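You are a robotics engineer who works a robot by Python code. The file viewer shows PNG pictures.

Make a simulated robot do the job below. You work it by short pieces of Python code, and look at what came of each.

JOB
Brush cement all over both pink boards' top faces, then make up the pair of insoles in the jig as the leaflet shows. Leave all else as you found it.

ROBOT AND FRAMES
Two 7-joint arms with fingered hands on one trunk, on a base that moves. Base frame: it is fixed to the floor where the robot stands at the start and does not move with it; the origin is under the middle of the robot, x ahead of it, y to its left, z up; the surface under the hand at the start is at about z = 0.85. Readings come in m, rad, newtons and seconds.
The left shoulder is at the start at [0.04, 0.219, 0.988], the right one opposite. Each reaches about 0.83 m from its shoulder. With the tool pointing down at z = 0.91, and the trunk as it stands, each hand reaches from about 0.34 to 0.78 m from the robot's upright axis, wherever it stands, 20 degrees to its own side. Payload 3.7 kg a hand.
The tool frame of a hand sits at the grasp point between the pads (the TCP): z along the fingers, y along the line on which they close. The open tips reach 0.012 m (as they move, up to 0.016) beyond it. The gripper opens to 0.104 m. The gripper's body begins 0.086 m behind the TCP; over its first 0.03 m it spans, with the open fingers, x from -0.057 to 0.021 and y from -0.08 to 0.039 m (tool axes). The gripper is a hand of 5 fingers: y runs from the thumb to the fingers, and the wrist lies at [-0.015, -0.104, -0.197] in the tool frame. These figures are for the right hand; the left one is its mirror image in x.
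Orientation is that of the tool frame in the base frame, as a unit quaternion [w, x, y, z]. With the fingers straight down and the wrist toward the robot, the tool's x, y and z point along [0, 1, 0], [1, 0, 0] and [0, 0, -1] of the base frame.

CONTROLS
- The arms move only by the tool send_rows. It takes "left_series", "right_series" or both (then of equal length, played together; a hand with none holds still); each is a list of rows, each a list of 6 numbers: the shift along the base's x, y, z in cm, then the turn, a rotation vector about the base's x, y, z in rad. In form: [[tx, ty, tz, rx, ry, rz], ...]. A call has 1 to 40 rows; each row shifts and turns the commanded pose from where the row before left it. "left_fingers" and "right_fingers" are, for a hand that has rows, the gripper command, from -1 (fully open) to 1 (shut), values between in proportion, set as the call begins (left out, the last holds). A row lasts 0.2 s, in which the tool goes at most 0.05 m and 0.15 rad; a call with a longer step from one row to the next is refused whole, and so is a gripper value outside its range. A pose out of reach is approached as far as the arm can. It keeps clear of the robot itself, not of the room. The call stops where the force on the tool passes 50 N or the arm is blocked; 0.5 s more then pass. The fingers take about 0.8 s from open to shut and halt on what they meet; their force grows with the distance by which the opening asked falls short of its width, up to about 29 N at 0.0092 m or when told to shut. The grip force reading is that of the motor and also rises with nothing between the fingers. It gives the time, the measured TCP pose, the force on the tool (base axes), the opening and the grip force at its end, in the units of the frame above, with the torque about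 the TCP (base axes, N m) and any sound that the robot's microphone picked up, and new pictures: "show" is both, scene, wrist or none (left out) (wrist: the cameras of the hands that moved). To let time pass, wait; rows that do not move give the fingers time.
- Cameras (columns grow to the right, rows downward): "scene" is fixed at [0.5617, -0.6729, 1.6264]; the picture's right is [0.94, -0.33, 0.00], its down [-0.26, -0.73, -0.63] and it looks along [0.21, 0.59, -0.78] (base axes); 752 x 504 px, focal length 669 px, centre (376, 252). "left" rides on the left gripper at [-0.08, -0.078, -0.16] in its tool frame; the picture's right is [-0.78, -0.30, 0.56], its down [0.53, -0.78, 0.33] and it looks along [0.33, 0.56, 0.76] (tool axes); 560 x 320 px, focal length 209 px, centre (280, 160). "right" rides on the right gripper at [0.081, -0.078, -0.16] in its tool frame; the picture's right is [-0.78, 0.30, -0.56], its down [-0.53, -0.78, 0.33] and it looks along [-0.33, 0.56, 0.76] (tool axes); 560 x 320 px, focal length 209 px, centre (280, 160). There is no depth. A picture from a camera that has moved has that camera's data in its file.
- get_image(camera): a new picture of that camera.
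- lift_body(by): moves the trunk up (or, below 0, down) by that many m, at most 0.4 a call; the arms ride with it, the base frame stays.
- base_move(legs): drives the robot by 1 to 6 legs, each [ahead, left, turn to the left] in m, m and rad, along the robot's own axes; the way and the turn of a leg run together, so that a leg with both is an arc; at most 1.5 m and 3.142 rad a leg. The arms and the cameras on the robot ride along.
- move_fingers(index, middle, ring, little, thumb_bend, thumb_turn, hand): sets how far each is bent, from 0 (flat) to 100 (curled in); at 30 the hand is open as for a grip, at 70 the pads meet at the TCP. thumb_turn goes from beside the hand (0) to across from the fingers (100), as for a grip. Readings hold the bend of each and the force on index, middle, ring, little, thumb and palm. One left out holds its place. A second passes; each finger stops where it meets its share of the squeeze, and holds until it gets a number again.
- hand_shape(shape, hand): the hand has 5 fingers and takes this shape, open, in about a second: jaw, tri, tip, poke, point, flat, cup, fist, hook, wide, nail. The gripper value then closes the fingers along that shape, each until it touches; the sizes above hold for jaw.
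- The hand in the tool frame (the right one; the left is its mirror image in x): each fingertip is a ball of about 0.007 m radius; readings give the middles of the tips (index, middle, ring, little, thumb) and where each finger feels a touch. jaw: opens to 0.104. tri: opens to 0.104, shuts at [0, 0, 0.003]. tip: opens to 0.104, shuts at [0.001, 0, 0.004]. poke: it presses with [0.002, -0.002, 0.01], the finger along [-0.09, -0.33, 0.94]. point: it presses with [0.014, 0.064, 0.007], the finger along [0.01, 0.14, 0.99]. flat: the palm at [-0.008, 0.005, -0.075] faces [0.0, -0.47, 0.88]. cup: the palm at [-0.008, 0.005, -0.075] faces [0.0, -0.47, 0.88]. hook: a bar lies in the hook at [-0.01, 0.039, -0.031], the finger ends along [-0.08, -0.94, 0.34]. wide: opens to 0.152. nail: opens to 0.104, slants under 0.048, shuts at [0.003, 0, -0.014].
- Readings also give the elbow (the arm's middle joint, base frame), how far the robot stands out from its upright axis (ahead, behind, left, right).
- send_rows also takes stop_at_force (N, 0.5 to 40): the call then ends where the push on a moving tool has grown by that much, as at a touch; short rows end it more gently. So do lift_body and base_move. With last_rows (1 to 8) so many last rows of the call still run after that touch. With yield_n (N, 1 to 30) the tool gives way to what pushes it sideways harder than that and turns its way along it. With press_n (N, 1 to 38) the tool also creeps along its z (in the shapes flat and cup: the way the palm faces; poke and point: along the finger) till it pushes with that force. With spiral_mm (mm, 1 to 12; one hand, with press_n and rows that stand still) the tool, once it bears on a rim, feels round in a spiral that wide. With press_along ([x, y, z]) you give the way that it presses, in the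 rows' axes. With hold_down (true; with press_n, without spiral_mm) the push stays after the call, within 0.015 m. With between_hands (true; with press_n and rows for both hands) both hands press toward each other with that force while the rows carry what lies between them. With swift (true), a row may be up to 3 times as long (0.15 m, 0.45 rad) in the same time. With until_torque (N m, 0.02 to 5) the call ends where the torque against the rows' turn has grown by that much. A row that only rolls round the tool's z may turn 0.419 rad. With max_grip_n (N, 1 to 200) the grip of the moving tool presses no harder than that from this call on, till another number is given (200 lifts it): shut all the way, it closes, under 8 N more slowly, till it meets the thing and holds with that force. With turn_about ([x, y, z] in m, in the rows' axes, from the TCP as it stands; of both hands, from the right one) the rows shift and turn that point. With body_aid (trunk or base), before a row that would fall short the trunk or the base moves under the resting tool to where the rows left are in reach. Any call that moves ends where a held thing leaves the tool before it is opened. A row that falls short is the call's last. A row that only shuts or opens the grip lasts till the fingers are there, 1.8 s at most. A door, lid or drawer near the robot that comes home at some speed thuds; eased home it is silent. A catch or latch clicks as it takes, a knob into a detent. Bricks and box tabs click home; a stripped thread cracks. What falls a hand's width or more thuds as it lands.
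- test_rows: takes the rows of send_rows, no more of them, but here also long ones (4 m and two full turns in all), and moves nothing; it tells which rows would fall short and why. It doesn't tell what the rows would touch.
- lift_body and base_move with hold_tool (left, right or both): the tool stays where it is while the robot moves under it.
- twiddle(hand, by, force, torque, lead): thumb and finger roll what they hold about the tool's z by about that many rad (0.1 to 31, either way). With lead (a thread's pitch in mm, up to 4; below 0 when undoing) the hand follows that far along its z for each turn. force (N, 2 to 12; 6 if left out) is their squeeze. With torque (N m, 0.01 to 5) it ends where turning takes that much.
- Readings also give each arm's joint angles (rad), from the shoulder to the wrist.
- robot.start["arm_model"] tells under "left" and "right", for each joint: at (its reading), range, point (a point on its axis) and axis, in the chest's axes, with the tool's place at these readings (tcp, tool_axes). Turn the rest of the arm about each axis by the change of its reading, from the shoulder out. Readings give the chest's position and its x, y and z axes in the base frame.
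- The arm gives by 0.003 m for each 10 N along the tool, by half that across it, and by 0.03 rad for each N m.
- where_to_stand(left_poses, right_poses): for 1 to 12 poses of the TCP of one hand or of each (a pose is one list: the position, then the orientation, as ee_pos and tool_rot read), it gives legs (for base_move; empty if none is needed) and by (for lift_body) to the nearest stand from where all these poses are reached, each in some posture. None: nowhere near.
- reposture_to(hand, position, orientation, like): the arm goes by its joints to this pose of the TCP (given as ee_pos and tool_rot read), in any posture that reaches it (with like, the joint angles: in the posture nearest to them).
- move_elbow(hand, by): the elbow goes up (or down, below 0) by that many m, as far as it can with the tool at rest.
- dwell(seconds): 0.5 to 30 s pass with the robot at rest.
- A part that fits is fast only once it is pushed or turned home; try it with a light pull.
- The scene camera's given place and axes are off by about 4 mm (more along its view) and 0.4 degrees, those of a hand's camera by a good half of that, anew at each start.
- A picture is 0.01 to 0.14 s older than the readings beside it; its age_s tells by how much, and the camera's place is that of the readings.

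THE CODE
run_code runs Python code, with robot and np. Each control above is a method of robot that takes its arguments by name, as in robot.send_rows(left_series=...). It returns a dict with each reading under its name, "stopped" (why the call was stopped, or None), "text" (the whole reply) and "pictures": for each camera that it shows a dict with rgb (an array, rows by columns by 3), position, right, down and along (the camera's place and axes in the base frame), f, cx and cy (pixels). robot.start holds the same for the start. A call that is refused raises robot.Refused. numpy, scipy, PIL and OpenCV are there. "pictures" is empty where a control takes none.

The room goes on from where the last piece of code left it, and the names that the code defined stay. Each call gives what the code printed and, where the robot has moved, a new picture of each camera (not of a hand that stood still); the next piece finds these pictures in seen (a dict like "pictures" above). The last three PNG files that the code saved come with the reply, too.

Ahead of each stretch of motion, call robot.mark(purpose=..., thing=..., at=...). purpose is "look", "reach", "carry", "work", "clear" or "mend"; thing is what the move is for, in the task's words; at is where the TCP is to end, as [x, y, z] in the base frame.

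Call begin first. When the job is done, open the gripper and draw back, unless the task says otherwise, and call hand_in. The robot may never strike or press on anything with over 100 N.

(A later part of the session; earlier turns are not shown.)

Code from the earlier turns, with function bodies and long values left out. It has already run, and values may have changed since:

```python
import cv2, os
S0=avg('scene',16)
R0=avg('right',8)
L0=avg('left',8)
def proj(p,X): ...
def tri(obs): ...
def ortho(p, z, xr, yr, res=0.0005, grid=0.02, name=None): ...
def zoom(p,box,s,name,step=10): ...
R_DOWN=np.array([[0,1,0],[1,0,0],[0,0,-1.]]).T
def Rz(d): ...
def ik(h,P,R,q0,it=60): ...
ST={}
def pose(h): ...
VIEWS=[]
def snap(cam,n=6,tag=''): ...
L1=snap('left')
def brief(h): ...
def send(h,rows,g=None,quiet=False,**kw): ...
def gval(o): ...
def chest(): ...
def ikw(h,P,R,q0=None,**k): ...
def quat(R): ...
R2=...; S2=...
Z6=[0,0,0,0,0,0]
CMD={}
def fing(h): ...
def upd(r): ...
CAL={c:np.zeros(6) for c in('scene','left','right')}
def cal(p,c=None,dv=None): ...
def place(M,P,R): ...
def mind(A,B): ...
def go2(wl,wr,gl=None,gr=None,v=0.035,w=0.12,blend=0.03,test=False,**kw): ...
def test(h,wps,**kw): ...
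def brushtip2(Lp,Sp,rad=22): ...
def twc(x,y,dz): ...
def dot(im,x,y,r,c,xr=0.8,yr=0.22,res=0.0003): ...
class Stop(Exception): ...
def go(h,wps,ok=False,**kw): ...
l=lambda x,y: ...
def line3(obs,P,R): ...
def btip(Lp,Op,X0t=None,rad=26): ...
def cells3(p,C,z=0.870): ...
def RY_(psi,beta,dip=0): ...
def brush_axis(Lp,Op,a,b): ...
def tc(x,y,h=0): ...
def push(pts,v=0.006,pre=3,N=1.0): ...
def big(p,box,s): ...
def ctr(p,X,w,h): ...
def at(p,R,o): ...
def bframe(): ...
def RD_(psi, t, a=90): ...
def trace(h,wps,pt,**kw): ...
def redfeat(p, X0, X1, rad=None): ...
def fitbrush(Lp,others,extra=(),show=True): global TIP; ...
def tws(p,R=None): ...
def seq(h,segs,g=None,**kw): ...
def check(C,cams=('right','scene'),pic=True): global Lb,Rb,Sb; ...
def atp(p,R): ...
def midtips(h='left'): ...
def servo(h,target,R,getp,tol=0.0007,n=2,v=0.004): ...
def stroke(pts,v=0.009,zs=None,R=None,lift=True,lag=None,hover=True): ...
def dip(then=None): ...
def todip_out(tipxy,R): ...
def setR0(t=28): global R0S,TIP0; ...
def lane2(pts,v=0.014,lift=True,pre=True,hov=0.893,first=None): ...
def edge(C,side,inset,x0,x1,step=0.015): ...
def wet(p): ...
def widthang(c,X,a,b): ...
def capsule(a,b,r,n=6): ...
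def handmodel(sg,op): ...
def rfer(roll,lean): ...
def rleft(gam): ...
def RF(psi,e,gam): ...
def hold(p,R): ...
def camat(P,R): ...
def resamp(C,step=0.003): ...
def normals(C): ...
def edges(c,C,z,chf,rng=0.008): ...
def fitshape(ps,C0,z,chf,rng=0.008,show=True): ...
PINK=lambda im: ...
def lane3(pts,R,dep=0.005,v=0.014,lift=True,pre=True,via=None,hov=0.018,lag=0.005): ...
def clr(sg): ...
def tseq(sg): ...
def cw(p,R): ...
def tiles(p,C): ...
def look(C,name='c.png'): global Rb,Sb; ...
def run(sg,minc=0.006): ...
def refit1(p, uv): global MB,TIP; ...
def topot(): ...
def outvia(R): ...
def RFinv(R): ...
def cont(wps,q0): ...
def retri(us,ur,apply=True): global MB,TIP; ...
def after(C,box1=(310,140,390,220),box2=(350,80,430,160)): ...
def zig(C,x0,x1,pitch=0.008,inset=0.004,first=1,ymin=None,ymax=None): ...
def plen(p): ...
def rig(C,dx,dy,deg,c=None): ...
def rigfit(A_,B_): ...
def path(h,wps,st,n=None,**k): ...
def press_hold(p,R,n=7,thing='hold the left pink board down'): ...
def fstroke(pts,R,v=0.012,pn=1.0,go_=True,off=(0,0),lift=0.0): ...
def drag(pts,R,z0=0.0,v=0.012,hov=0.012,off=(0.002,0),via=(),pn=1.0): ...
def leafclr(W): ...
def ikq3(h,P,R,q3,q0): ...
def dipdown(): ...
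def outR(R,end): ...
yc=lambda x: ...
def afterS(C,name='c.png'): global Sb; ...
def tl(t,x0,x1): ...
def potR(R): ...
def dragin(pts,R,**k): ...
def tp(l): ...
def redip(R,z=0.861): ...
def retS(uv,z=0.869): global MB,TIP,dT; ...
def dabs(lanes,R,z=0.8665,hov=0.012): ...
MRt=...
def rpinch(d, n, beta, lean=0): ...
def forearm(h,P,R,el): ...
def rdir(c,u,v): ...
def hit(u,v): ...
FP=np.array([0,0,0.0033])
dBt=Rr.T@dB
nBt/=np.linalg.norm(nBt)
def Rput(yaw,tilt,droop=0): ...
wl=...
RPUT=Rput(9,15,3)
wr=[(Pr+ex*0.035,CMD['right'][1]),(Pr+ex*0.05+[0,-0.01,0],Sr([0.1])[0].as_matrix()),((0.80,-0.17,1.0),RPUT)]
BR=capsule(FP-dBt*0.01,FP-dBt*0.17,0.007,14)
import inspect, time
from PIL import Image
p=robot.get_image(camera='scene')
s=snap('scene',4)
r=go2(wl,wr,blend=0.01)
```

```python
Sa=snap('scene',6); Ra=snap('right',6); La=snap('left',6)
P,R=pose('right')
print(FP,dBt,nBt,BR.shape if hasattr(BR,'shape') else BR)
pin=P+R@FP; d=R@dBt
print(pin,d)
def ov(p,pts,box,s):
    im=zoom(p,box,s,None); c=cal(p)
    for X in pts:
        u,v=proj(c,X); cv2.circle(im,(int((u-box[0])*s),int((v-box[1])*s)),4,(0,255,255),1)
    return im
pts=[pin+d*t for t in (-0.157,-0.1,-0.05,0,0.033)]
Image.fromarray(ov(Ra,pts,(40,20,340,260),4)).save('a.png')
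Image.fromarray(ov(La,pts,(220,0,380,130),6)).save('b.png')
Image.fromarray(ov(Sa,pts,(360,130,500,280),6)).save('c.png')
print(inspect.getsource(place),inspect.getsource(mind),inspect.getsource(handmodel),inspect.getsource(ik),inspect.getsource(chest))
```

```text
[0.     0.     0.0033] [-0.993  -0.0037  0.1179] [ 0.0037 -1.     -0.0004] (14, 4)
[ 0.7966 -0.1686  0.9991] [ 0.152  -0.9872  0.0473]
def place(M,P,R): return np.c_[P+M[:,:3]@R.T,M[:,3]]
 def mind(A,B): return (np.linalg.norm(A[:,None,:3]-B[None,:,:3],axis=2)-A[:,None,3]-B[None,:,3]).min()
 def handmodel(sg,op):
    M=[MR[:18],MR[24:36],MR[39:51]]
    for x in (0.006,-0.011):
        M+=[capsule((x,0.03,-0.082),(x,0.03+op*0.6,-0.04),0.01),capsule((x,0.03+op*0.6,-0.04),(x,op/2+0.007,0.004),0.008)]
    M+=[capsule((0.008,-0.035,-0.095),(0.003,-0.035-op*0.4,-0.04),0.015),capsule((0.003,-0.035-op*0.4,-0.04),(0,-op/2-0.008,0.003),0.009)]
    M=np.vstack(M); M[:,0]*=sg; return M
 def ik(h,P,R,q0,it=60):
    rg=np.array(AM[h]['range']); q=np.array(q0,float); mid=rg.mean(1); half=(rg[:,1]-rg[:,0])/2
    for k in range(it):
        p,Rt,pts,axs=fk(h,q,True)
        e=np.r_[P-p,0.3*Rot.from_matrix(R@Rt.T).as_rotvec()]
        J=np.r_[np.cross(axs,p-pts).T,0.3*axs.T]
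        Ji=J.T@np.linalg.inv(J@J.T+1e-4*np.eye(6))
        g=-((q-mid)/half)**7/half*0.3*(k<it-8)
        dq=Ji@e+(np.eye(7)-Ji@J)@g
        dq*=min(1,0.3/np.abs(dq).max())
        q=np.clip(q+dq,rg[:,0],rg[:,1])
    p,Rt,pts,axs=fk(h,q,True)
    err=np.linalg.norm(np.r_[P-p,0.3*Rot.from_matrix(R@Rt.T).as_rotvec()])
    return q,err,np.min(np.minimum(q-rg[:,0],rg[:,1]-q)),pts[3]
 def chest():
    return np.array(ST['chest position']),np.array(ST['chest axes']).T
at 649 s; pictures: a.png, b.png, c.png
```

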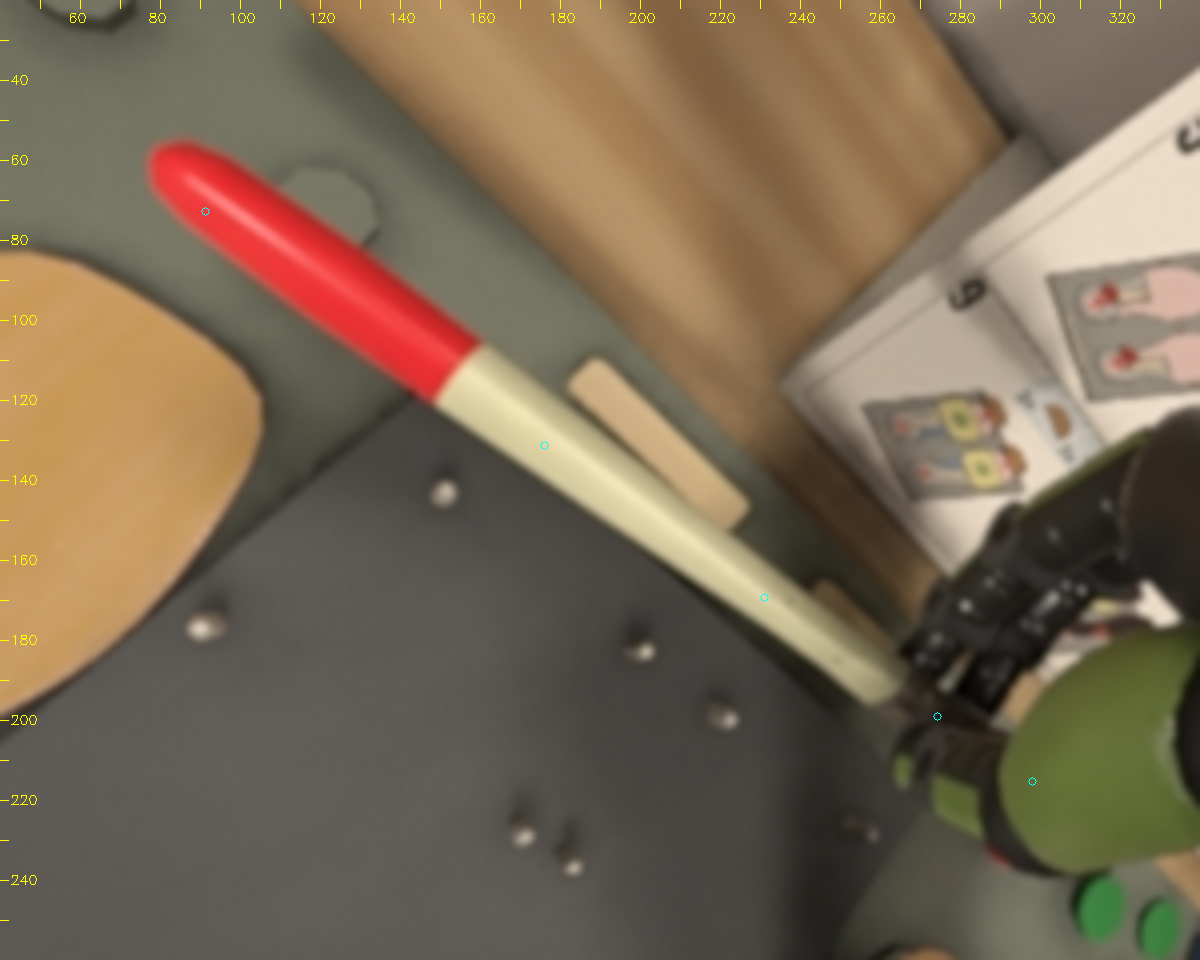

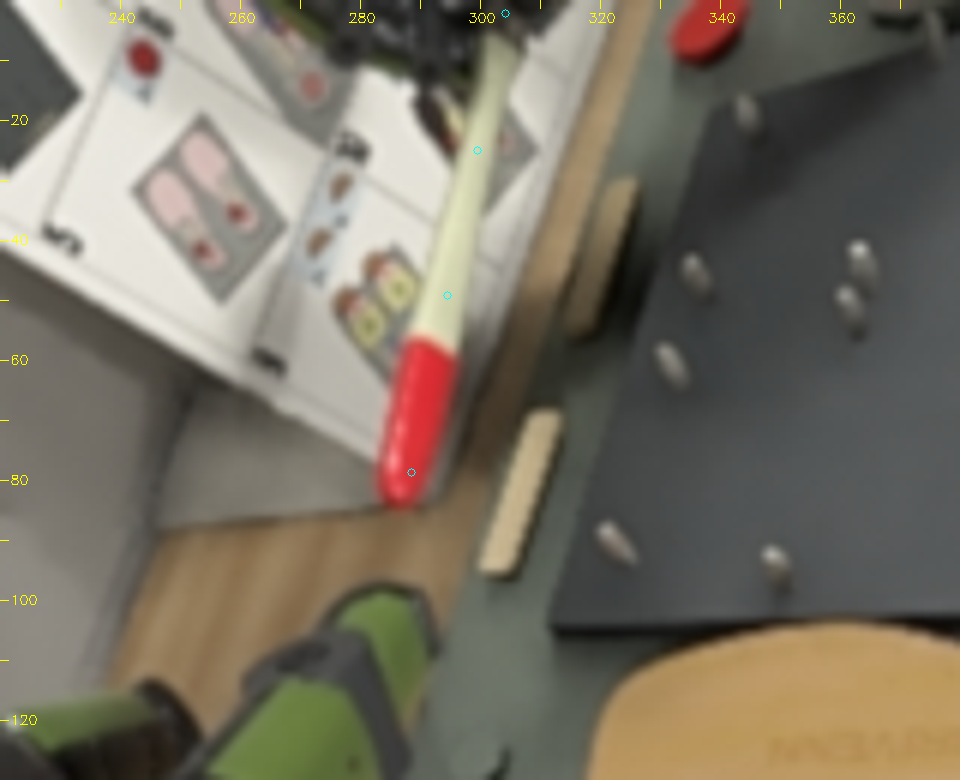

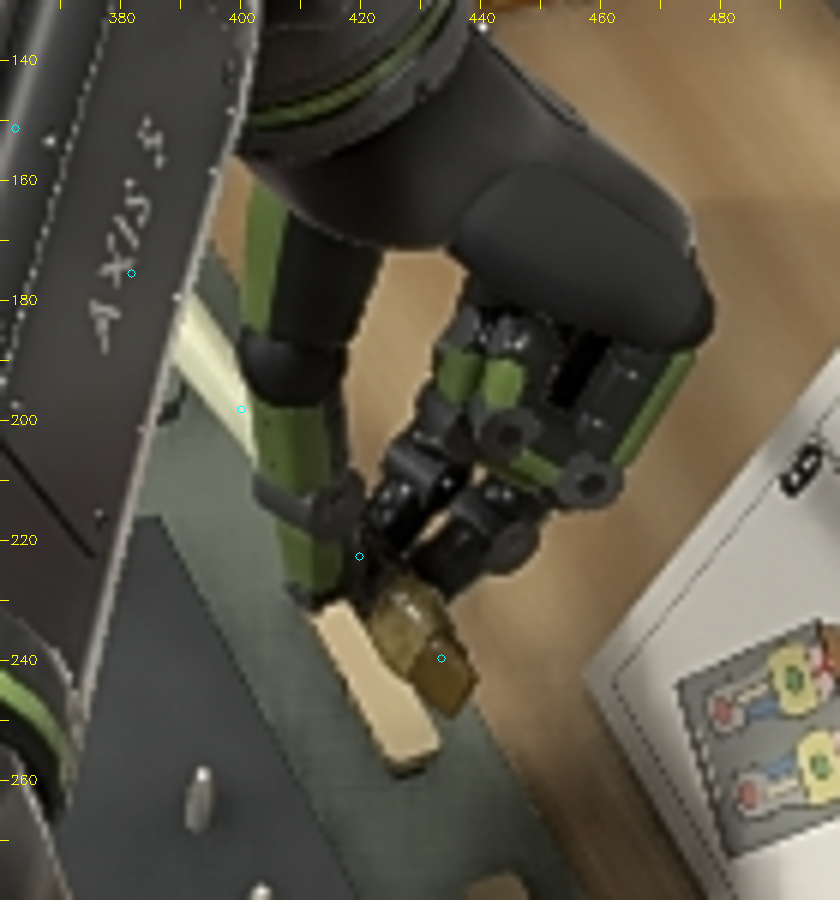

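```python
print(np.round(BR,3))
X,res=tri([(cal(Ra),80.5,59),(cal(La),286,83)]); print('tail',X,res,np.linalg.norm(X-pin),(pin-X)/np.linalg.norm(pin-X), R.T@(X-P))
c,A=chest(); B=np.array([0.2237,-0.1481,0])
def ikturn(h,P,R,th,dz=0,dx=0,dy=0,q0=None):
    Rt=Rz(th); c2=B+Rt@(c-B)+[dx,dy,dz]; A2=Rt@A
    q,e,mg,el=ik(h,A2.T@(np.array(P)-c2),A2.T@R,ST[h+'_joint angles'] if q0 is None else q0)
    return q,e,mg,A2@el+c2
Pf=np.array([0.935,-0.043,0.864])
for th in (0,15,20,25,30,35):
    for dz in (0,-0.06):
        q,e,mg,el=ikturn('right',Pf,RPUT,th,dz); print(th,dz,'e%.4f mg%.2f'%(e,mg),np.round(q,2),np.round(el,2))
print(robot.where_to_stand(right_poses=[list(Pf)+list(quat(RPUT)),list(Pf+[-0.02,0,0.06])+list(quat(RPUT))]))
```

```text
[[ 0.01   0.     0.002  0.007]
 [ 0.022  0.     0.001  0.007]
 [ 0.034  0.    -0.001  0.007]
 [ 0.047  0.    -0.002  0.007]
 [ 0.059  0.    -0.004  0.007]
 [ 0.071  0.    -0.005  0.007]
 [ 0.083  0.    -0.007  0.007]
 [ 0.095  0.    -0.008  0.007]
 [ 0.108  0.    -0.009  0.007]
 [ 0.12   0.    -0.011  0.007]
 [ 0.132  0.    -0.012  0.007]
 [ 0.144  0.001 -0.014  0.007]
 [ 0.157  0.001 -0.015  0.007]
 [ 0.169  0.001 -0.017  0.007]]
tail [ 0.7744 -0.0053  0.9921] [array([-0. ,  0.3]), array([-0.1,  0. ])] 0.16493023222500425 [ 0.1344 -0.99    0.0424] [ 0.1636  0.0032 -0.0177]
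0 0 e0.1128 mg0.00 [ 1.54 -0.4  -1.54  0.03  1.21 -1.22  0.36] [ 0.55 -0.22  1.07]
0 -0.06 e0.1116 mg0.00 [ 1.64 -0.4  -1.5   0.03  1.23 -1.3   0.33] [ 0.55 -0.22  1.04]
15 0 e0.0355 mg0.00 [ 1.56 -0.23 -1.51  0.03  1.22 -1.25  0.35] [ 0.59 -0.18  1.08]
15 -0.06 e0.0373 mg0.00 [ 1.66 -0.23 -1.5   0.03  1.23 -1.34  0.33] [ 0.59 -0.18  1.05]
20 0 e0.0170 mg0.00 [ 1.57 -0.14 -1.5   0.03  1.21 -1.26  0.35] [ 0.6  -0.17  1.08]
20 -0.06 e0.0193 mg0.00 [ 1.66 -0.14 -1.49  0.03  1.22 -1.35  0.32] [ 0.6  -0.17  1.05]
25 0 e0.0000 mg0.27 [ 1.56  0.08 -1.48  0.31  1.16 -1.32  0.48] [ 0.64 -0.2   1.08]
25 -0.06 e0.0006 mg0.10 [ 1.66 -0.01 -1.46  0.13  1.19 -1.38  0.36] [ 0.63 -0.17  1.05]
30 0 e0.0000 mg0.62 [ 1.56  0.34 -1.52  0.66  1.17 -1.38  0.65] [ 0.67 -0.24  1.08]
30 -0.06 e0.0000 mg0.55 [ 1.67  0.32 -1.54  0.62  1.23 -1.46  0.6 ] [ 0.67 -0.23  1.05]
35 0 e0.0000 mg0.60 [ 1.57  0.53 -1.55  0.86  1.18 -1.41  0.75] [ 0.69 -0.26  1.08]
35 -0.06 e0.0000 mg0.52 [ 1.69  0.51 -1.59  0.83  1.25 -1.49  0.7 ] [ 0.69 -0.25  1.05]
{'stopped': None, 'text': 'legs: [[0.075, 0.075, 0.0], [0.0, 0.0, 0.524]]\nby: 0.0', 'legs': [[0.075, 0.075, 0.0], [0.0, 0.0, 0.524]], 'by': 0.0, 'pictures': {}}
at 649 s; pictures: scene
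```

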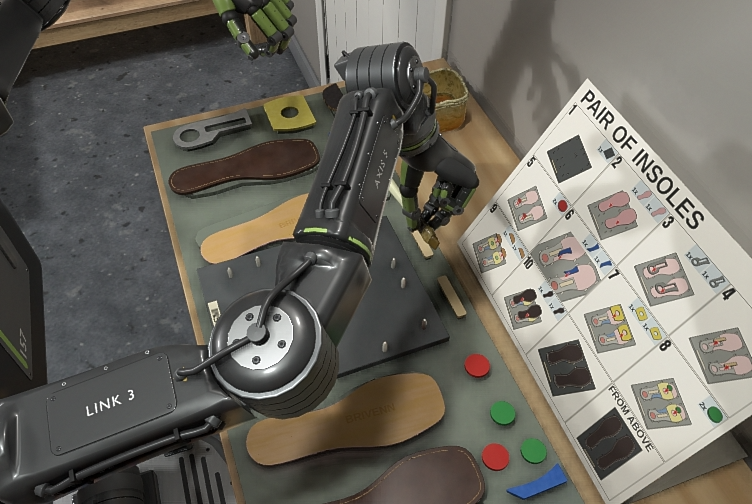

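```python
P,R=pose('right')
for th in (10,20,30):
    q,e,mg,el=ikturn('right',P,R,th); print(th,'e%.4f mg%.2f'%(e,mg),np.round(q,2),np.round(el,2))
robot.mark(purpose='carry',thing='brush back to its place',at=[float(x) for x in P])
r=upd(robot.base_move(legs=[[0,0,0.524]],hold_tool='right'))
print(r['stopped']); print(r['text'])
CMD['left']=None; CMD['right']=None
```

```text
10 e0.0000 mg0.46 [ 1.95  0.39 -1.72  1.3   1.53 -1.54  0.84] [ 0.59 -0.4   1.19]
20 e0.0000 mg0.43 [ 2.01  0.65 -1.78  1.5   1.53 -1.58  0.94] [ 0.62 -0.42  1.19]
30 e0.0000 mg0.36 [ 2.08  0.91 -1.83  1.67  1.5  -1.65  1.01] [ 0.65 -0.43  1.18]
None
clock: 653.4
left_ee_pos: [0.4433, 0.345, 1.0587]
left_tool_rot: [-0.001, 0.795, 0.607, -0.001]
left_wrist_force: [-0.1, -0.4, 0.5]
left_ft_torque: [-0.01, -0.01, 0.01]
left_opening: 0.0399
left_grasp_force: 0.1
left_shape: hook
left_bend: [59.0, 53.0, 58.0, 68.0, 75.0, 13.0]
left_finger forces: [0.0, 0.0, 0.0, 0.1, 0.0, 0.1]
left_fingertips: [[-0.0075, 0.0327, -0.0161], [0.0095, 0.0361, -0.0114], [0.0283, 0.0309, -0.0157], [0.0472, 0.0206, -0.0302], [-0.0485, 0.0492, -0.0415]]
left_joint angles: [1.649, 1.253, -1.059, 1.766, 1.859, -1.508, -0.188]
left_elbow: [0.0972, 0.3793, 1.1007]
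right_ee_pos: [0.7976, -0.1708, 1.0019]
right_tool_rot: [-0.028, 0.638, 0.753, -0.159]
right_wrist_force: [0.1, 0.2, 0.0]
right_ft_torque: [-0.02, -0.02, -0.01]
right_opening: 0.0043
right_grasp_force: 8.2
right_shape: tri
right_bend: [67.0, 68.0, 100.0, 100.0, 69.0, 100.0]
right_finger forces: [3.7, 4.1, 0.0, 0.1, 7.9, 0.0]
right_fingertips: [[0.0094, 0.0104, 0.0041], [-0.009, 0.0099, 0.0036], [-0.0252, -0.0053, -0.0649], [-0.0371, -0.0054, -0.07], [-0.0007, -0.0109, 0.003]]
right_touch: [[0.0094, 0.0051, 0.0044], [-0.009, 0.0046, 0.0037], -, -, [-0.0008, -0.0051, 0.0045]]
right_joint angles: [1.796, 0.925, -1.419, 1.689, 1.337, -1.843, 0.988]
right_elbow: [0.6633, -0.4263, 1.1282]
trunk travel left (down, up): [-0.316, 0.155]
robot x, y, heading: [0.223, -0.1473, 0.519]
stands out: [0.552, 0.391, 0.585, 0.53]
chest position: [0.2238, -0.145, 1.0777]
chest axes: [[0.867, 0.4983, -0.0015], [-0.4983, 0.867, -0.0004], [0.0011, 0.0011, 1.0]]
at 653 s; pictures: scene, right, left
```

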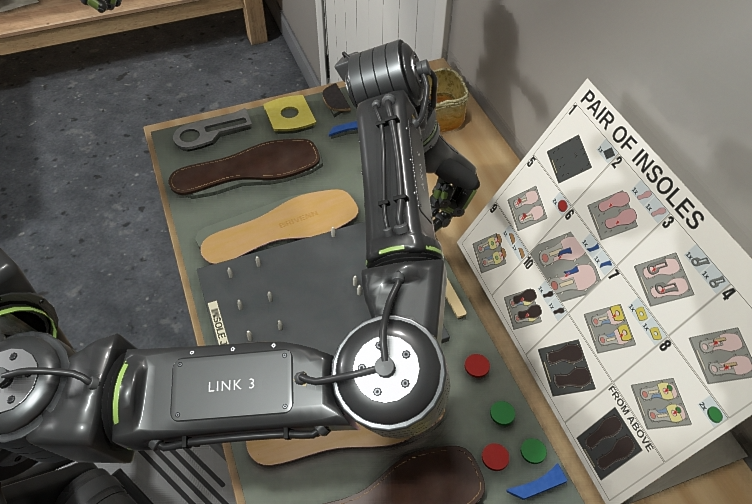

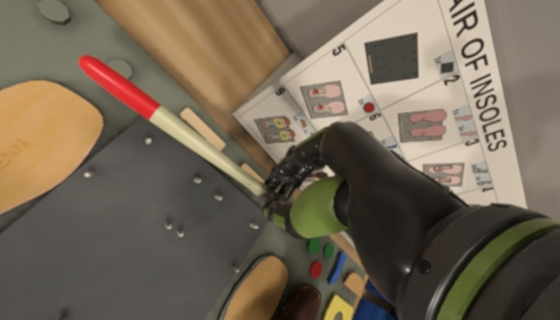

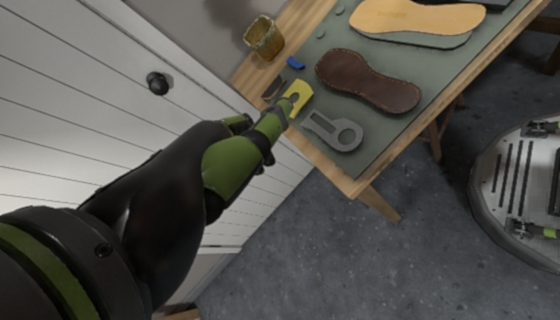

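```python
Pf=np.array([0.935,-0.043,0.864])
wps=[((0.85,-0.06,0.975),RPUT),((0.925,-0.04,0.915),RPUT),((0.935,-0.043,0.876),RPUT)]
q=np.array(ST['right_joint angles'])
for i,(P_,R_) in enumerate(path('right',wps,pose('right'))):
    q,e,mg,el=ikw('right',P_,R_,q,it=14)
    W=place(MRt,P_,R_); Wb=place(BR,P_,R_)
    wr_=P_+R_@np.array([-0.015,-0.104,-0.197])
    FA=capsule(el,wr_,0.05)
    print(i,np.round(P_,3),'e%.3f mg%.2f'%(e,mg),'leaf hand %.3f arm %.3f'%(leafclr(W),leafclr(FA)),'minz %.3f'%((W[:,2]-W[:,3]).min()),'tail',np.round(Wb[-1,:3],3),np.round(el,2))
t=test('right',wps)
```

```text
0 [ 0.806 -0.153  0.998] e0.000 mg0.23 leaf hand 0.095 arm 0.247 minz 0.978 tail [0.779 0.014 0.986] [ 0.66 -0.41  1.14]
1 [ 0.82  -0.124  0.991] e0.000 mg0.30 leaf hand 0.080 arm 0.231 minz 0.971 tail [0.793 0.043 0.979] [ 0.67 -0.38  1.15]
2 [ 0.834 -0.095  0.983] e0.000 mg0.35 leaf hand 0.066 arm 0.217 minz 0.964 tail [0.807 0.072 0.972] [ 0.67 -0.35  1.16]
3 [ 0.85  -0.068  0.974] e0.000 mg0.41 leaf hand 0.060 arm 0.203 minz 0.954 tail [0.823 0.099 0.962] [ 0.67 -0.32  1.16]
4 [ 0.874 -0.054  0.956] e0.000 mg0.47 leaf hand 0.042 arm 0.178 minz 0.936 tail [0.846 0.113 0.944] [ 0.68 -0.3   1.15]
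5 [ 0.899 -0.047  0.936] e0.000 mg0.53 leaf hand 0.018 arm 0.149 minz 0.916 tail [0.872 0.12  0.924] [ 0.68 -0.27  1.13]
6 [ 0.923 -0.041  0.914] e0.000 mg0.59 leaf hand 0.018 arm 0.123 minz 0.894 tail [0.895 0.126 0.901] [ 0.67 -0.25  1.12]
7 [ 0.932 -0.042  0.889] e0.000 mg0.64 leaf hand 0.016 arm 0.104 minz 0.869 tail [0.904 0.125 0.877] [ 0.67 -0.24  1.1 ]
8 [ 0.935 -0.043  0.876] e0.000 mg0.63 leaf hand 0.017 arm 0.096 minz 0.856 tail [0.908 0.124 0.864] [ 0.67 -0.24  1.1 ]
every row is in reach
at 653 s; pictures: scene
```

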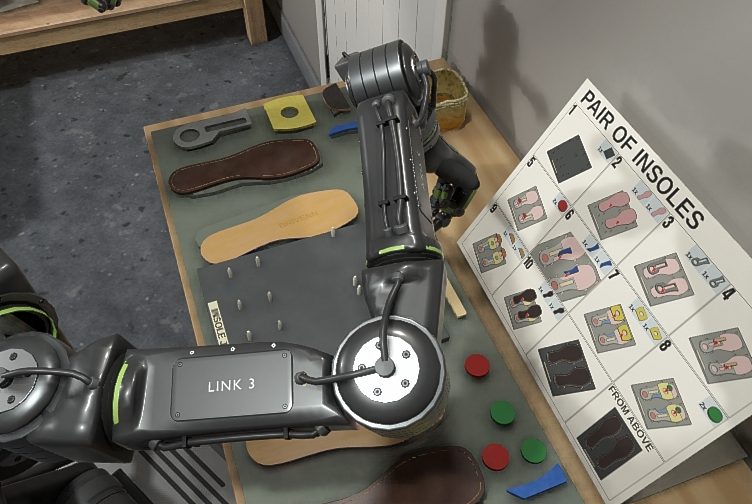

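```python
robot.mark(purpose='carry',thing='brush back to its place',at=[0.933,-0.042,0.866])
wps=[((0.85,-0.053,0.972),RPUT),((0.92,-0.04,0.912),RPUT),((0.933,-0.042,0.880),RPUT)]
r=go('right',wps,v=0.03)
```

```text
t655.8 stop: None right P[ 0.9328 -0.0434  0.8785] F[ 0.3 -0.3  0.3] open 0.0043 grip 8.3 ff[3.8, 4.1, 0.1, 0.0, 7.8, 0.0] q[ 1.59  0.35 -1.51  0.7   1.17 -1.43  0.66]
at 656 s; pictures: scene, right
```

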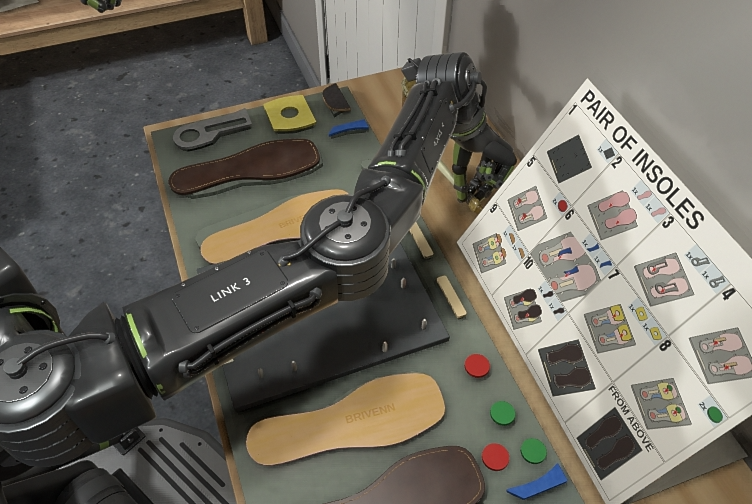

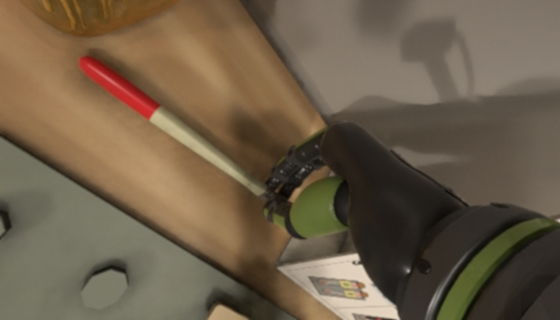

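```python
r=go('right',[((0.933,-0.042,0.860),RPUT)],v=0.003,ease=False,stop_at_force=2.0)
print(r['text'][:900])
```

```text
t657.6 stop: stopped in row 7 (right hand): the force on the tool changed by as much as was asked; the commanded pose now lies on the row's line, as far along as the tool got right P[ 0.9339 -0.0423  0.8665] F[-0.5 -0.2  1.2] open 0.0043 grip 7.5 ff[5.1, 3.9, 0.0, 0.0, 8.0, 0.0] q[ 1.57  0.35 -1.51  0.71  1.16 -1.4   0.68]
clock: 657.6
left_ee_pos: [0.4433, 0.3454, 1.0585]
left_tool_rot: [-0.001, 0.796, 0.606, -0.001]
left_wrist_force: [-0.2, 0.2, 0.1]
left_ft_torque: [0.01, 0.01, -0.01]
left_opening: 0.0399
left_grasp_force: 0.1
left_shape: hook
left_bend: [59.0, 53.0, 58.0, 68.0, 75.0, 13.0]
left_finger forces: [0.1, 0.0, 0.1, 0.0, 0.0, 0.1]
left_fingertips: [[-0.0075, 0.0327, -0.0161], [0.0095, 0.0361, -0.0114], [0.0283, 0.0309, -0.0157], [0.0472, 0.0206, -0.0302], [-0.0485, 0.0492, -0.0415]]
left_joint angles: [1.656, 1.248, -1.058, 1.763, 1.861, -1.517, -0.185]
left_elbow: [0.0998, 0.3754, 1.0974]
right_ee_pos: [0.9339, -0.0423, 0.8665]
right_tool_rot: [-0.02, 0.638, 0.754, -0.153]
right_wrist_force: [-0.5, -0.2, 1.2]
right_ft_torque: [0.01, 0.0, 0.0]
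right_opening: 0.0043
right_grasp_force: 7.5
right_shape: tri
right_bend: [68.0, 68.0, 100.0, 100.0, 69.0, 100.0]
right_finger forces: [5.1, 3.9, 0.0, 0
at 658 s; pictures: scene, right
```

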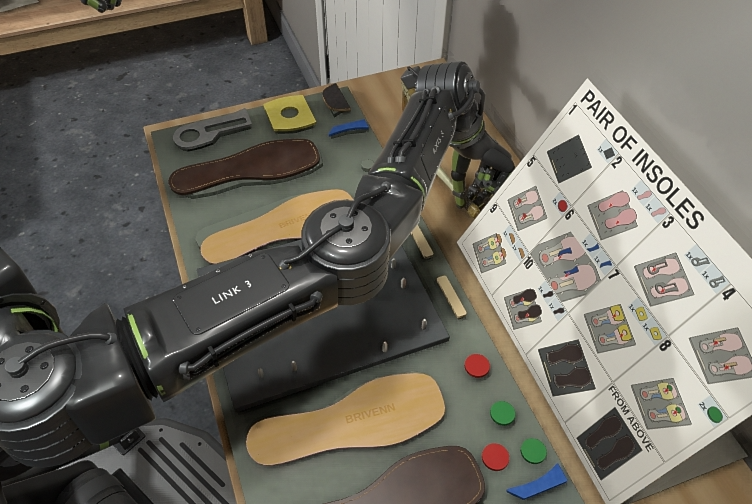

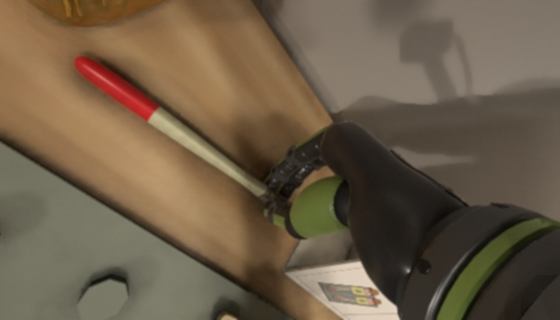

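```python
robot.mark(purpose='clear',thing='brush',at=[0.934,-0.042,0.87])
r=send('right',[[0,0,0.1,0,0,0]]*3+[Z6],gval(0.028))
```

```text
t658.9 stop: None right P[ 0.9342 -0.0418  0.8688] F[-0.3  0.4  1.2] open 0.0275 grip 0.1 ff[1.0, 0.1, 0.1, 0.0, 0.0, 0.1] q[ 1.57  0.35 -1.51  0.71  1.15 -1.41  0.68]
at 659 s; pictures: scene, right
```

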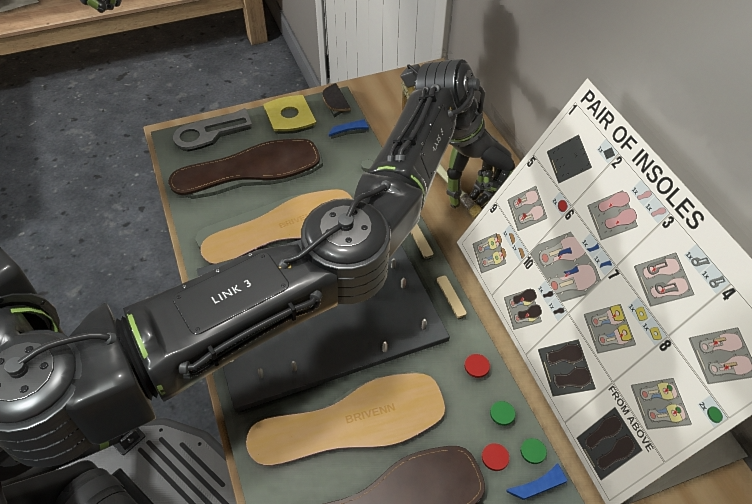

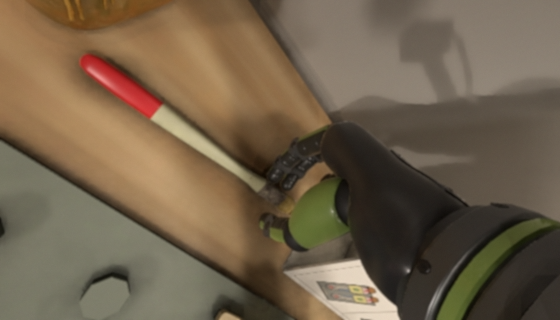

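```python
robot.mark(purpose='clear',thing='brush',at=[0.78,-0.10,1.02])
CMD['right']=None
Rn=Rz(20)@R_DOWN
segs=[([((0.934,-0.0415,0.885),RPUT)],dict(v=0.006,ease=False)),
      ([((0.925,-0.038,0.92),RPUT),((0.85,-0.05,0.985),RPUT),((0.78,-0.09,1.02),Rn)],dict(v=0.03))]
st=pose('right');q=np.array(ST['right_joint angles'])
for wps,o in segs:
    for P_,R_ in path('right',wps,st,**o):
        q,e,mg,el=ikw('right',P_,R_,q,it=14)
        print(np.round(P_,3),'e%.3f mg%.2f leaf %.3f'%(e,mg,leafclr(place(handmodel(1,0.028),P_,R_))))
    st=(np.array(wps[-1][0]),wps[-1][1])
r=seq('right',segs)
```

```text
[ 0.934 -0.042  0.874] e0.000 mg0.60 leaf 0.019
[ 0.934 -0.042  0.88 ] e0.000 mg0.59 leaf 0.018
[ 0.934 -0.041  0.885] e0.000 mg0.58 leaf 0.017
[ 0.93  -0.04   0.902] e0.000 mg0.55 leaf 0.019
[ 0.917 -0.039  0.927] e0.000 mg0.49 leaf 0.019
[ 0.895 -0.043  0.946] e0.000 mg0.43 leaf 0.026
[ 0.874 -0.046  0.965] e0.000 mg0.38 leaf 0.048
[ 0.851 -0.052  0.982] e0.000 mg0.34 leaf 0.073
[ 0.829 -0.062  0.995] e0.000 mg0.39 leaf 0.096
[ 0.807 -0.075  1.007] e0.000 mg0.45 leaf 0.119
[ 0.789 -0.085  1.016] e0.000 mg0.49 leaf 0.139
[ 0.78 -0.09  1.02] e0.000 mg0.51 leaf 0.150
t661.8 stop: None right P[ 0.7789 -0.091   1.0207] F[-0.5  0.1 -0.8] open 0.0280 grip 0.0 ff[0.0, 0.0, 0.1, 0.0, 0.0, 0.0] q[ 1.76  0.9  -1.33  1.89  1.21 -1.62  1.09]
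at 662 s; pictures: scene, right
```

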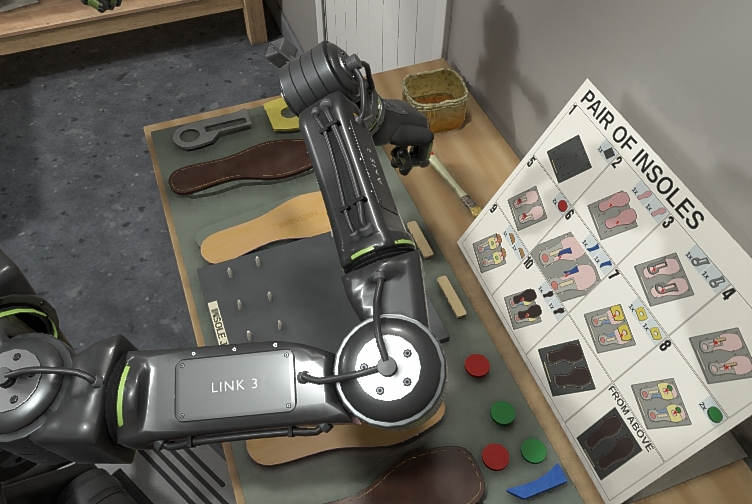

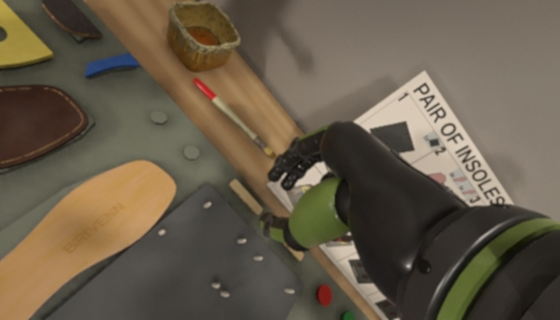

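```python
Rb=snap('right',6); Sb=snap('scene',6)
a=ortho(cal(Rb),0.856,(0.84,1.04),(-0.12,0.24),0.0005); b=ortho(cal(Sb),0.856,(0.84,1.04),(-0.12,0.24),0.0005)
p0=dict(robot.start['pictures']['scene']); p0['cam']='scene'
c0=ortho(cal(p0),0.856,(0.84,1.04),(-0.12,0.24),0.0005)
Image.fromarray(np.vstack([a,b,c0])).save('a.png')
zoom(Rb,(180,60,300,180),8,'b.png')
```

```text
at 662 s; pictures: a.png, b.png
```

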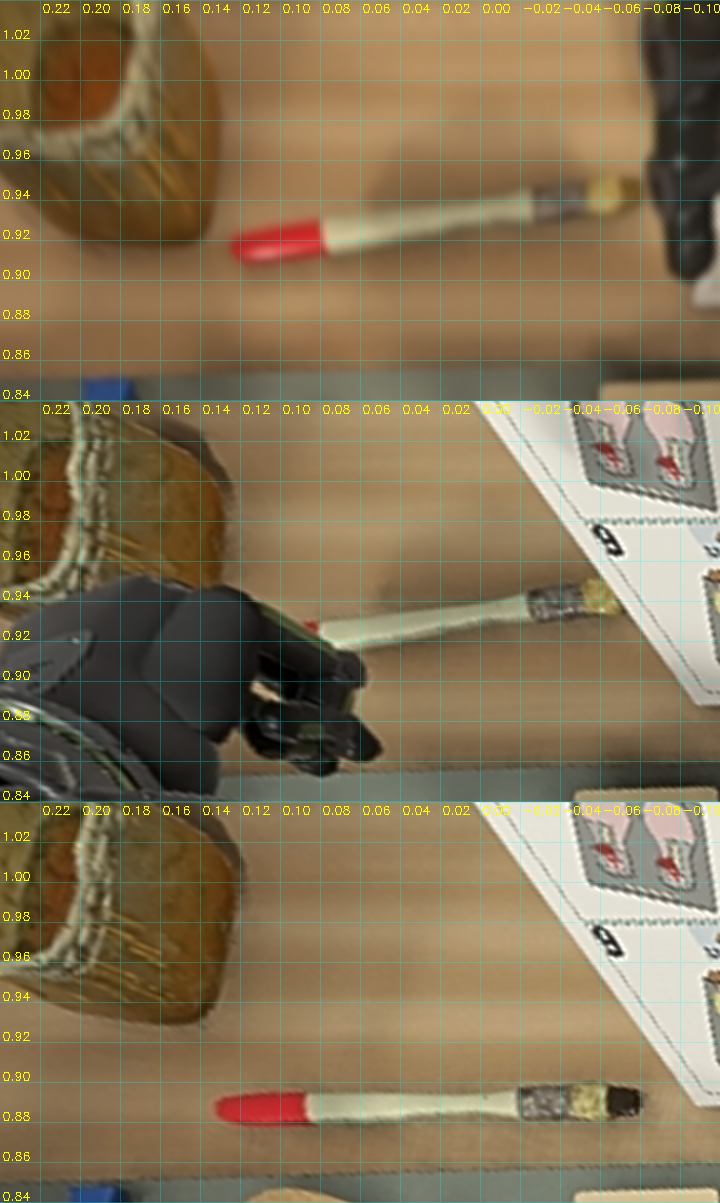

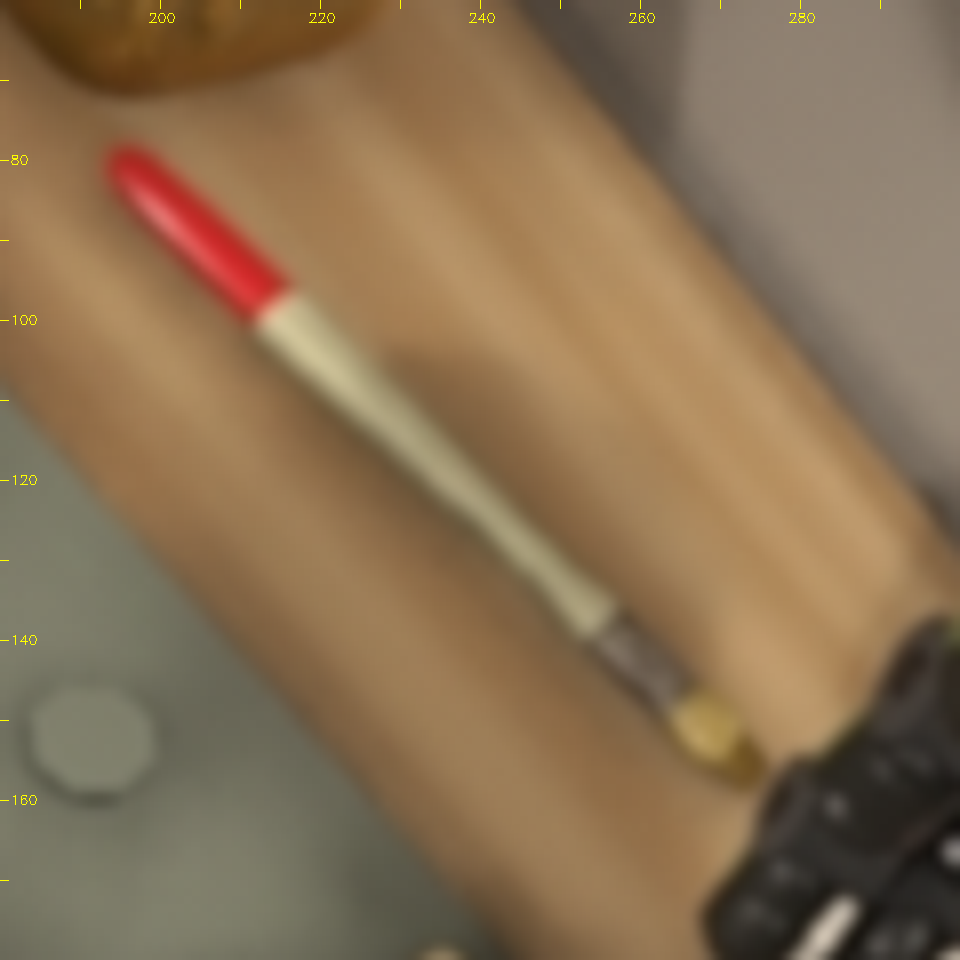

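```python
robot.mark(purpose='reach',thing='pink boards',at=[0.734,-0.374,1.02])
r=upd(robot.base_move(legs=[[0,0,-0.519]]))
print(r['stopped'],r['robot x, y, heading'],r['chest position']); print(brief('left')); print(brief('right'))
CMD['left']=None; CMD['right']=None
```

```text
None [0.224, -0.1456, 0.009] [0.2238, -0.1465, 1.0757]
left P[0.6556 0.1726 1.0586] F[1.  0.7 0.7] open 0.0399 grip 0.0 ff[0.1, 0.0, 0.0, 0.1, 0.0, 0.0] q[ 1.66  1.25 -1.06  1.76  1.86 -1.52 -0.19]
right P[ 0.7362 -0.3712  1.0206] F[ 0.4 -0.8  0. ] open 0.0280 grip 0.0 ff[0.0, 0.0, 0.0, 0.0, 0.0, 0.0] q[ 1.76  0.9  -1.33  1.89  1.21 -1.62  1.09]
at 663 s; pictures: scene, right, left
```

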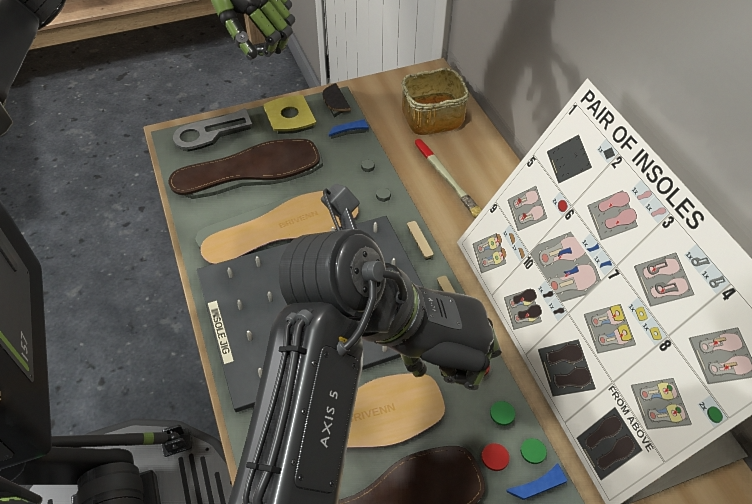

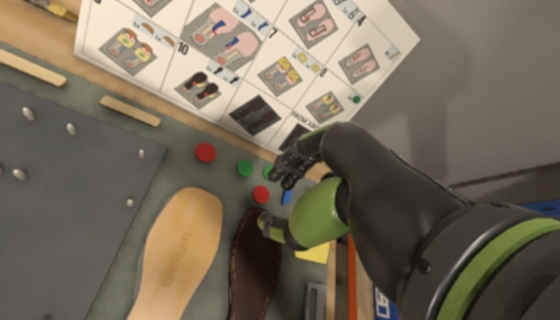

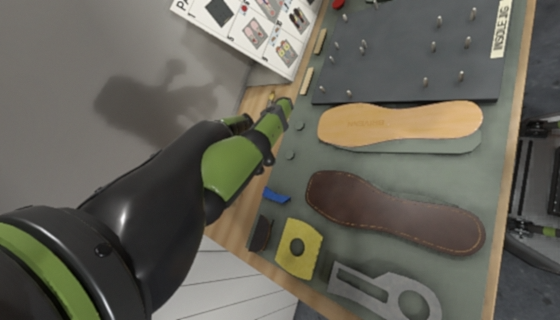

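```python
Sc=snap('scene',8); Rc=snap('right',8); Lc=snap('left',8)
print([ (v['id'],v['cam'],v.get('tag')) for v in VIEWS][-12:], S0['id'],S2['id'])
zoom(S2,(185,200,465,420),5,'a.png')
ortho(cal(S2),0.870,(0.49,0.87),(-0.40,0.08),0.0004,name='b.png')
print(CAL)
```

```text
[(282, 'right', ''), (283, 'right', ''), (284, 'right', ''), (285, 'scene', ''), (286, 'scene', ''), (287, 'right', ''), (288, 'left', ''), (289, 'right', ''), (290, 'scene', ''), (291, 'scene', ''), (292, 'right', ''), (293, 'left', '')] 0 6
{'scene': array([-0.0009,  0.0006, -0.0013, -0.0008,  0.0001, -0.0033]), 'left': array([ 0.0017, -0.0003,  0.0006,  0.0007,  0.0004,  0.0022]), 'right': array([-0.0002, -0.0002, -0.002 , -0.0008, -0.0004,  0.002 ])}
at 663 s; pictures: a.png, b.png
```

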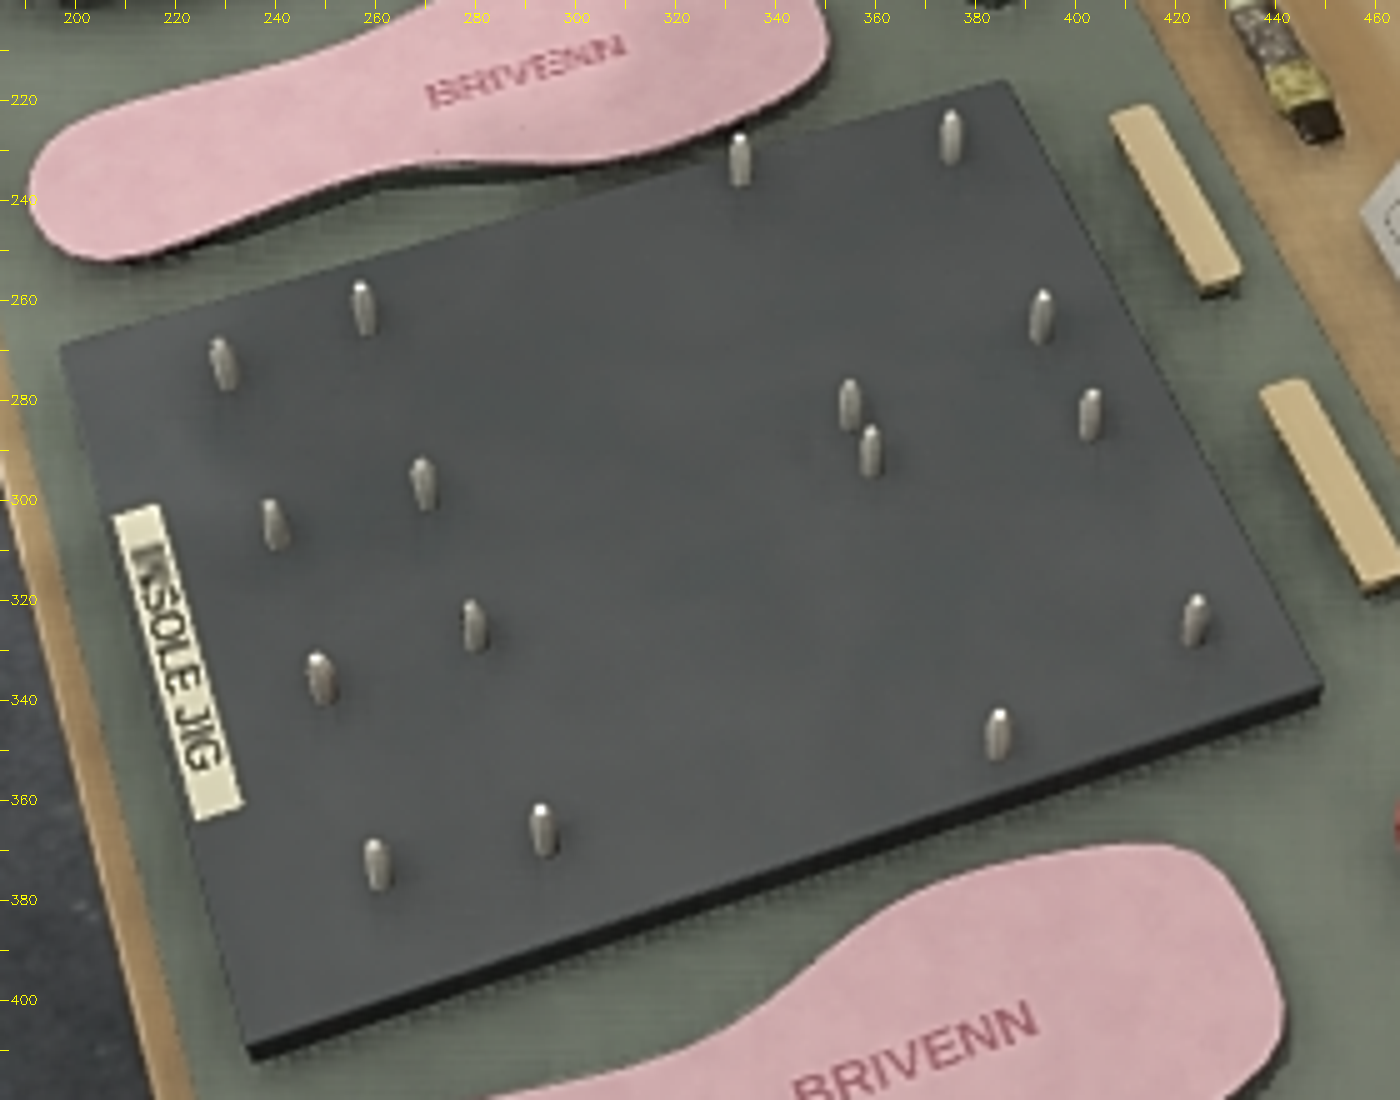

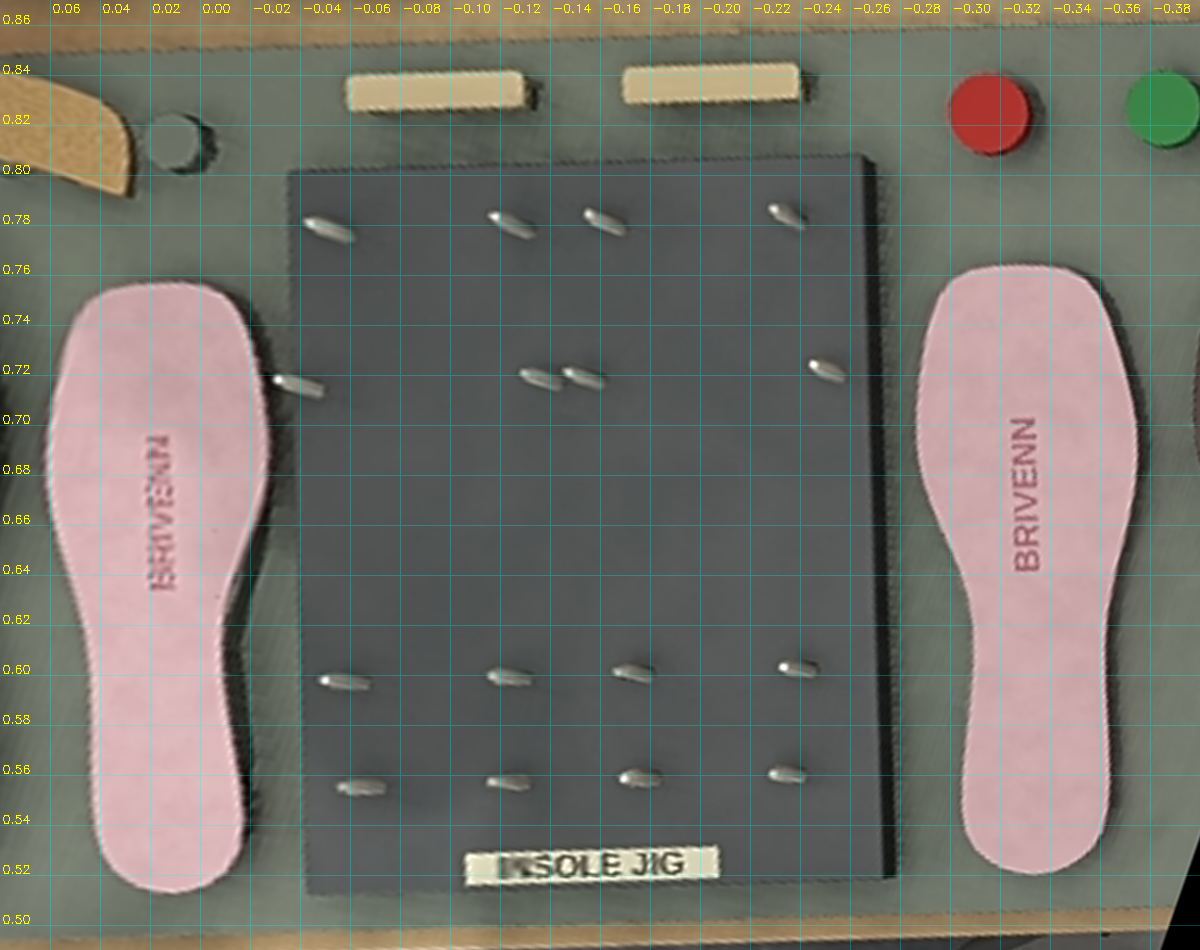

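```python
ortho(cal(Sc),0.870,(0.49,0.87),(-0.06,0.32),0.0003,name='a.png')
ortho(cal(Lc),0.870,(0.49,0.87),(-0.06,0.32),0.0003,name='b.png')
ortho(cal(R0),0.870,(0.49,0.87),(-0.64,-0.26),0.0003,name='c.png')
print(R0['tcp'],L0['tcp'],L1['tcp'],R2['tcp'])
```

```text
[ 0.5524 -0.1653  1.0563] [0.4793 0.2398 1.0227] [0.7021 0.0944 1.1127] [ 0.5804 -0.6512  1.0602]
at 663 s; pictures: a.png, b.png, c.png
```

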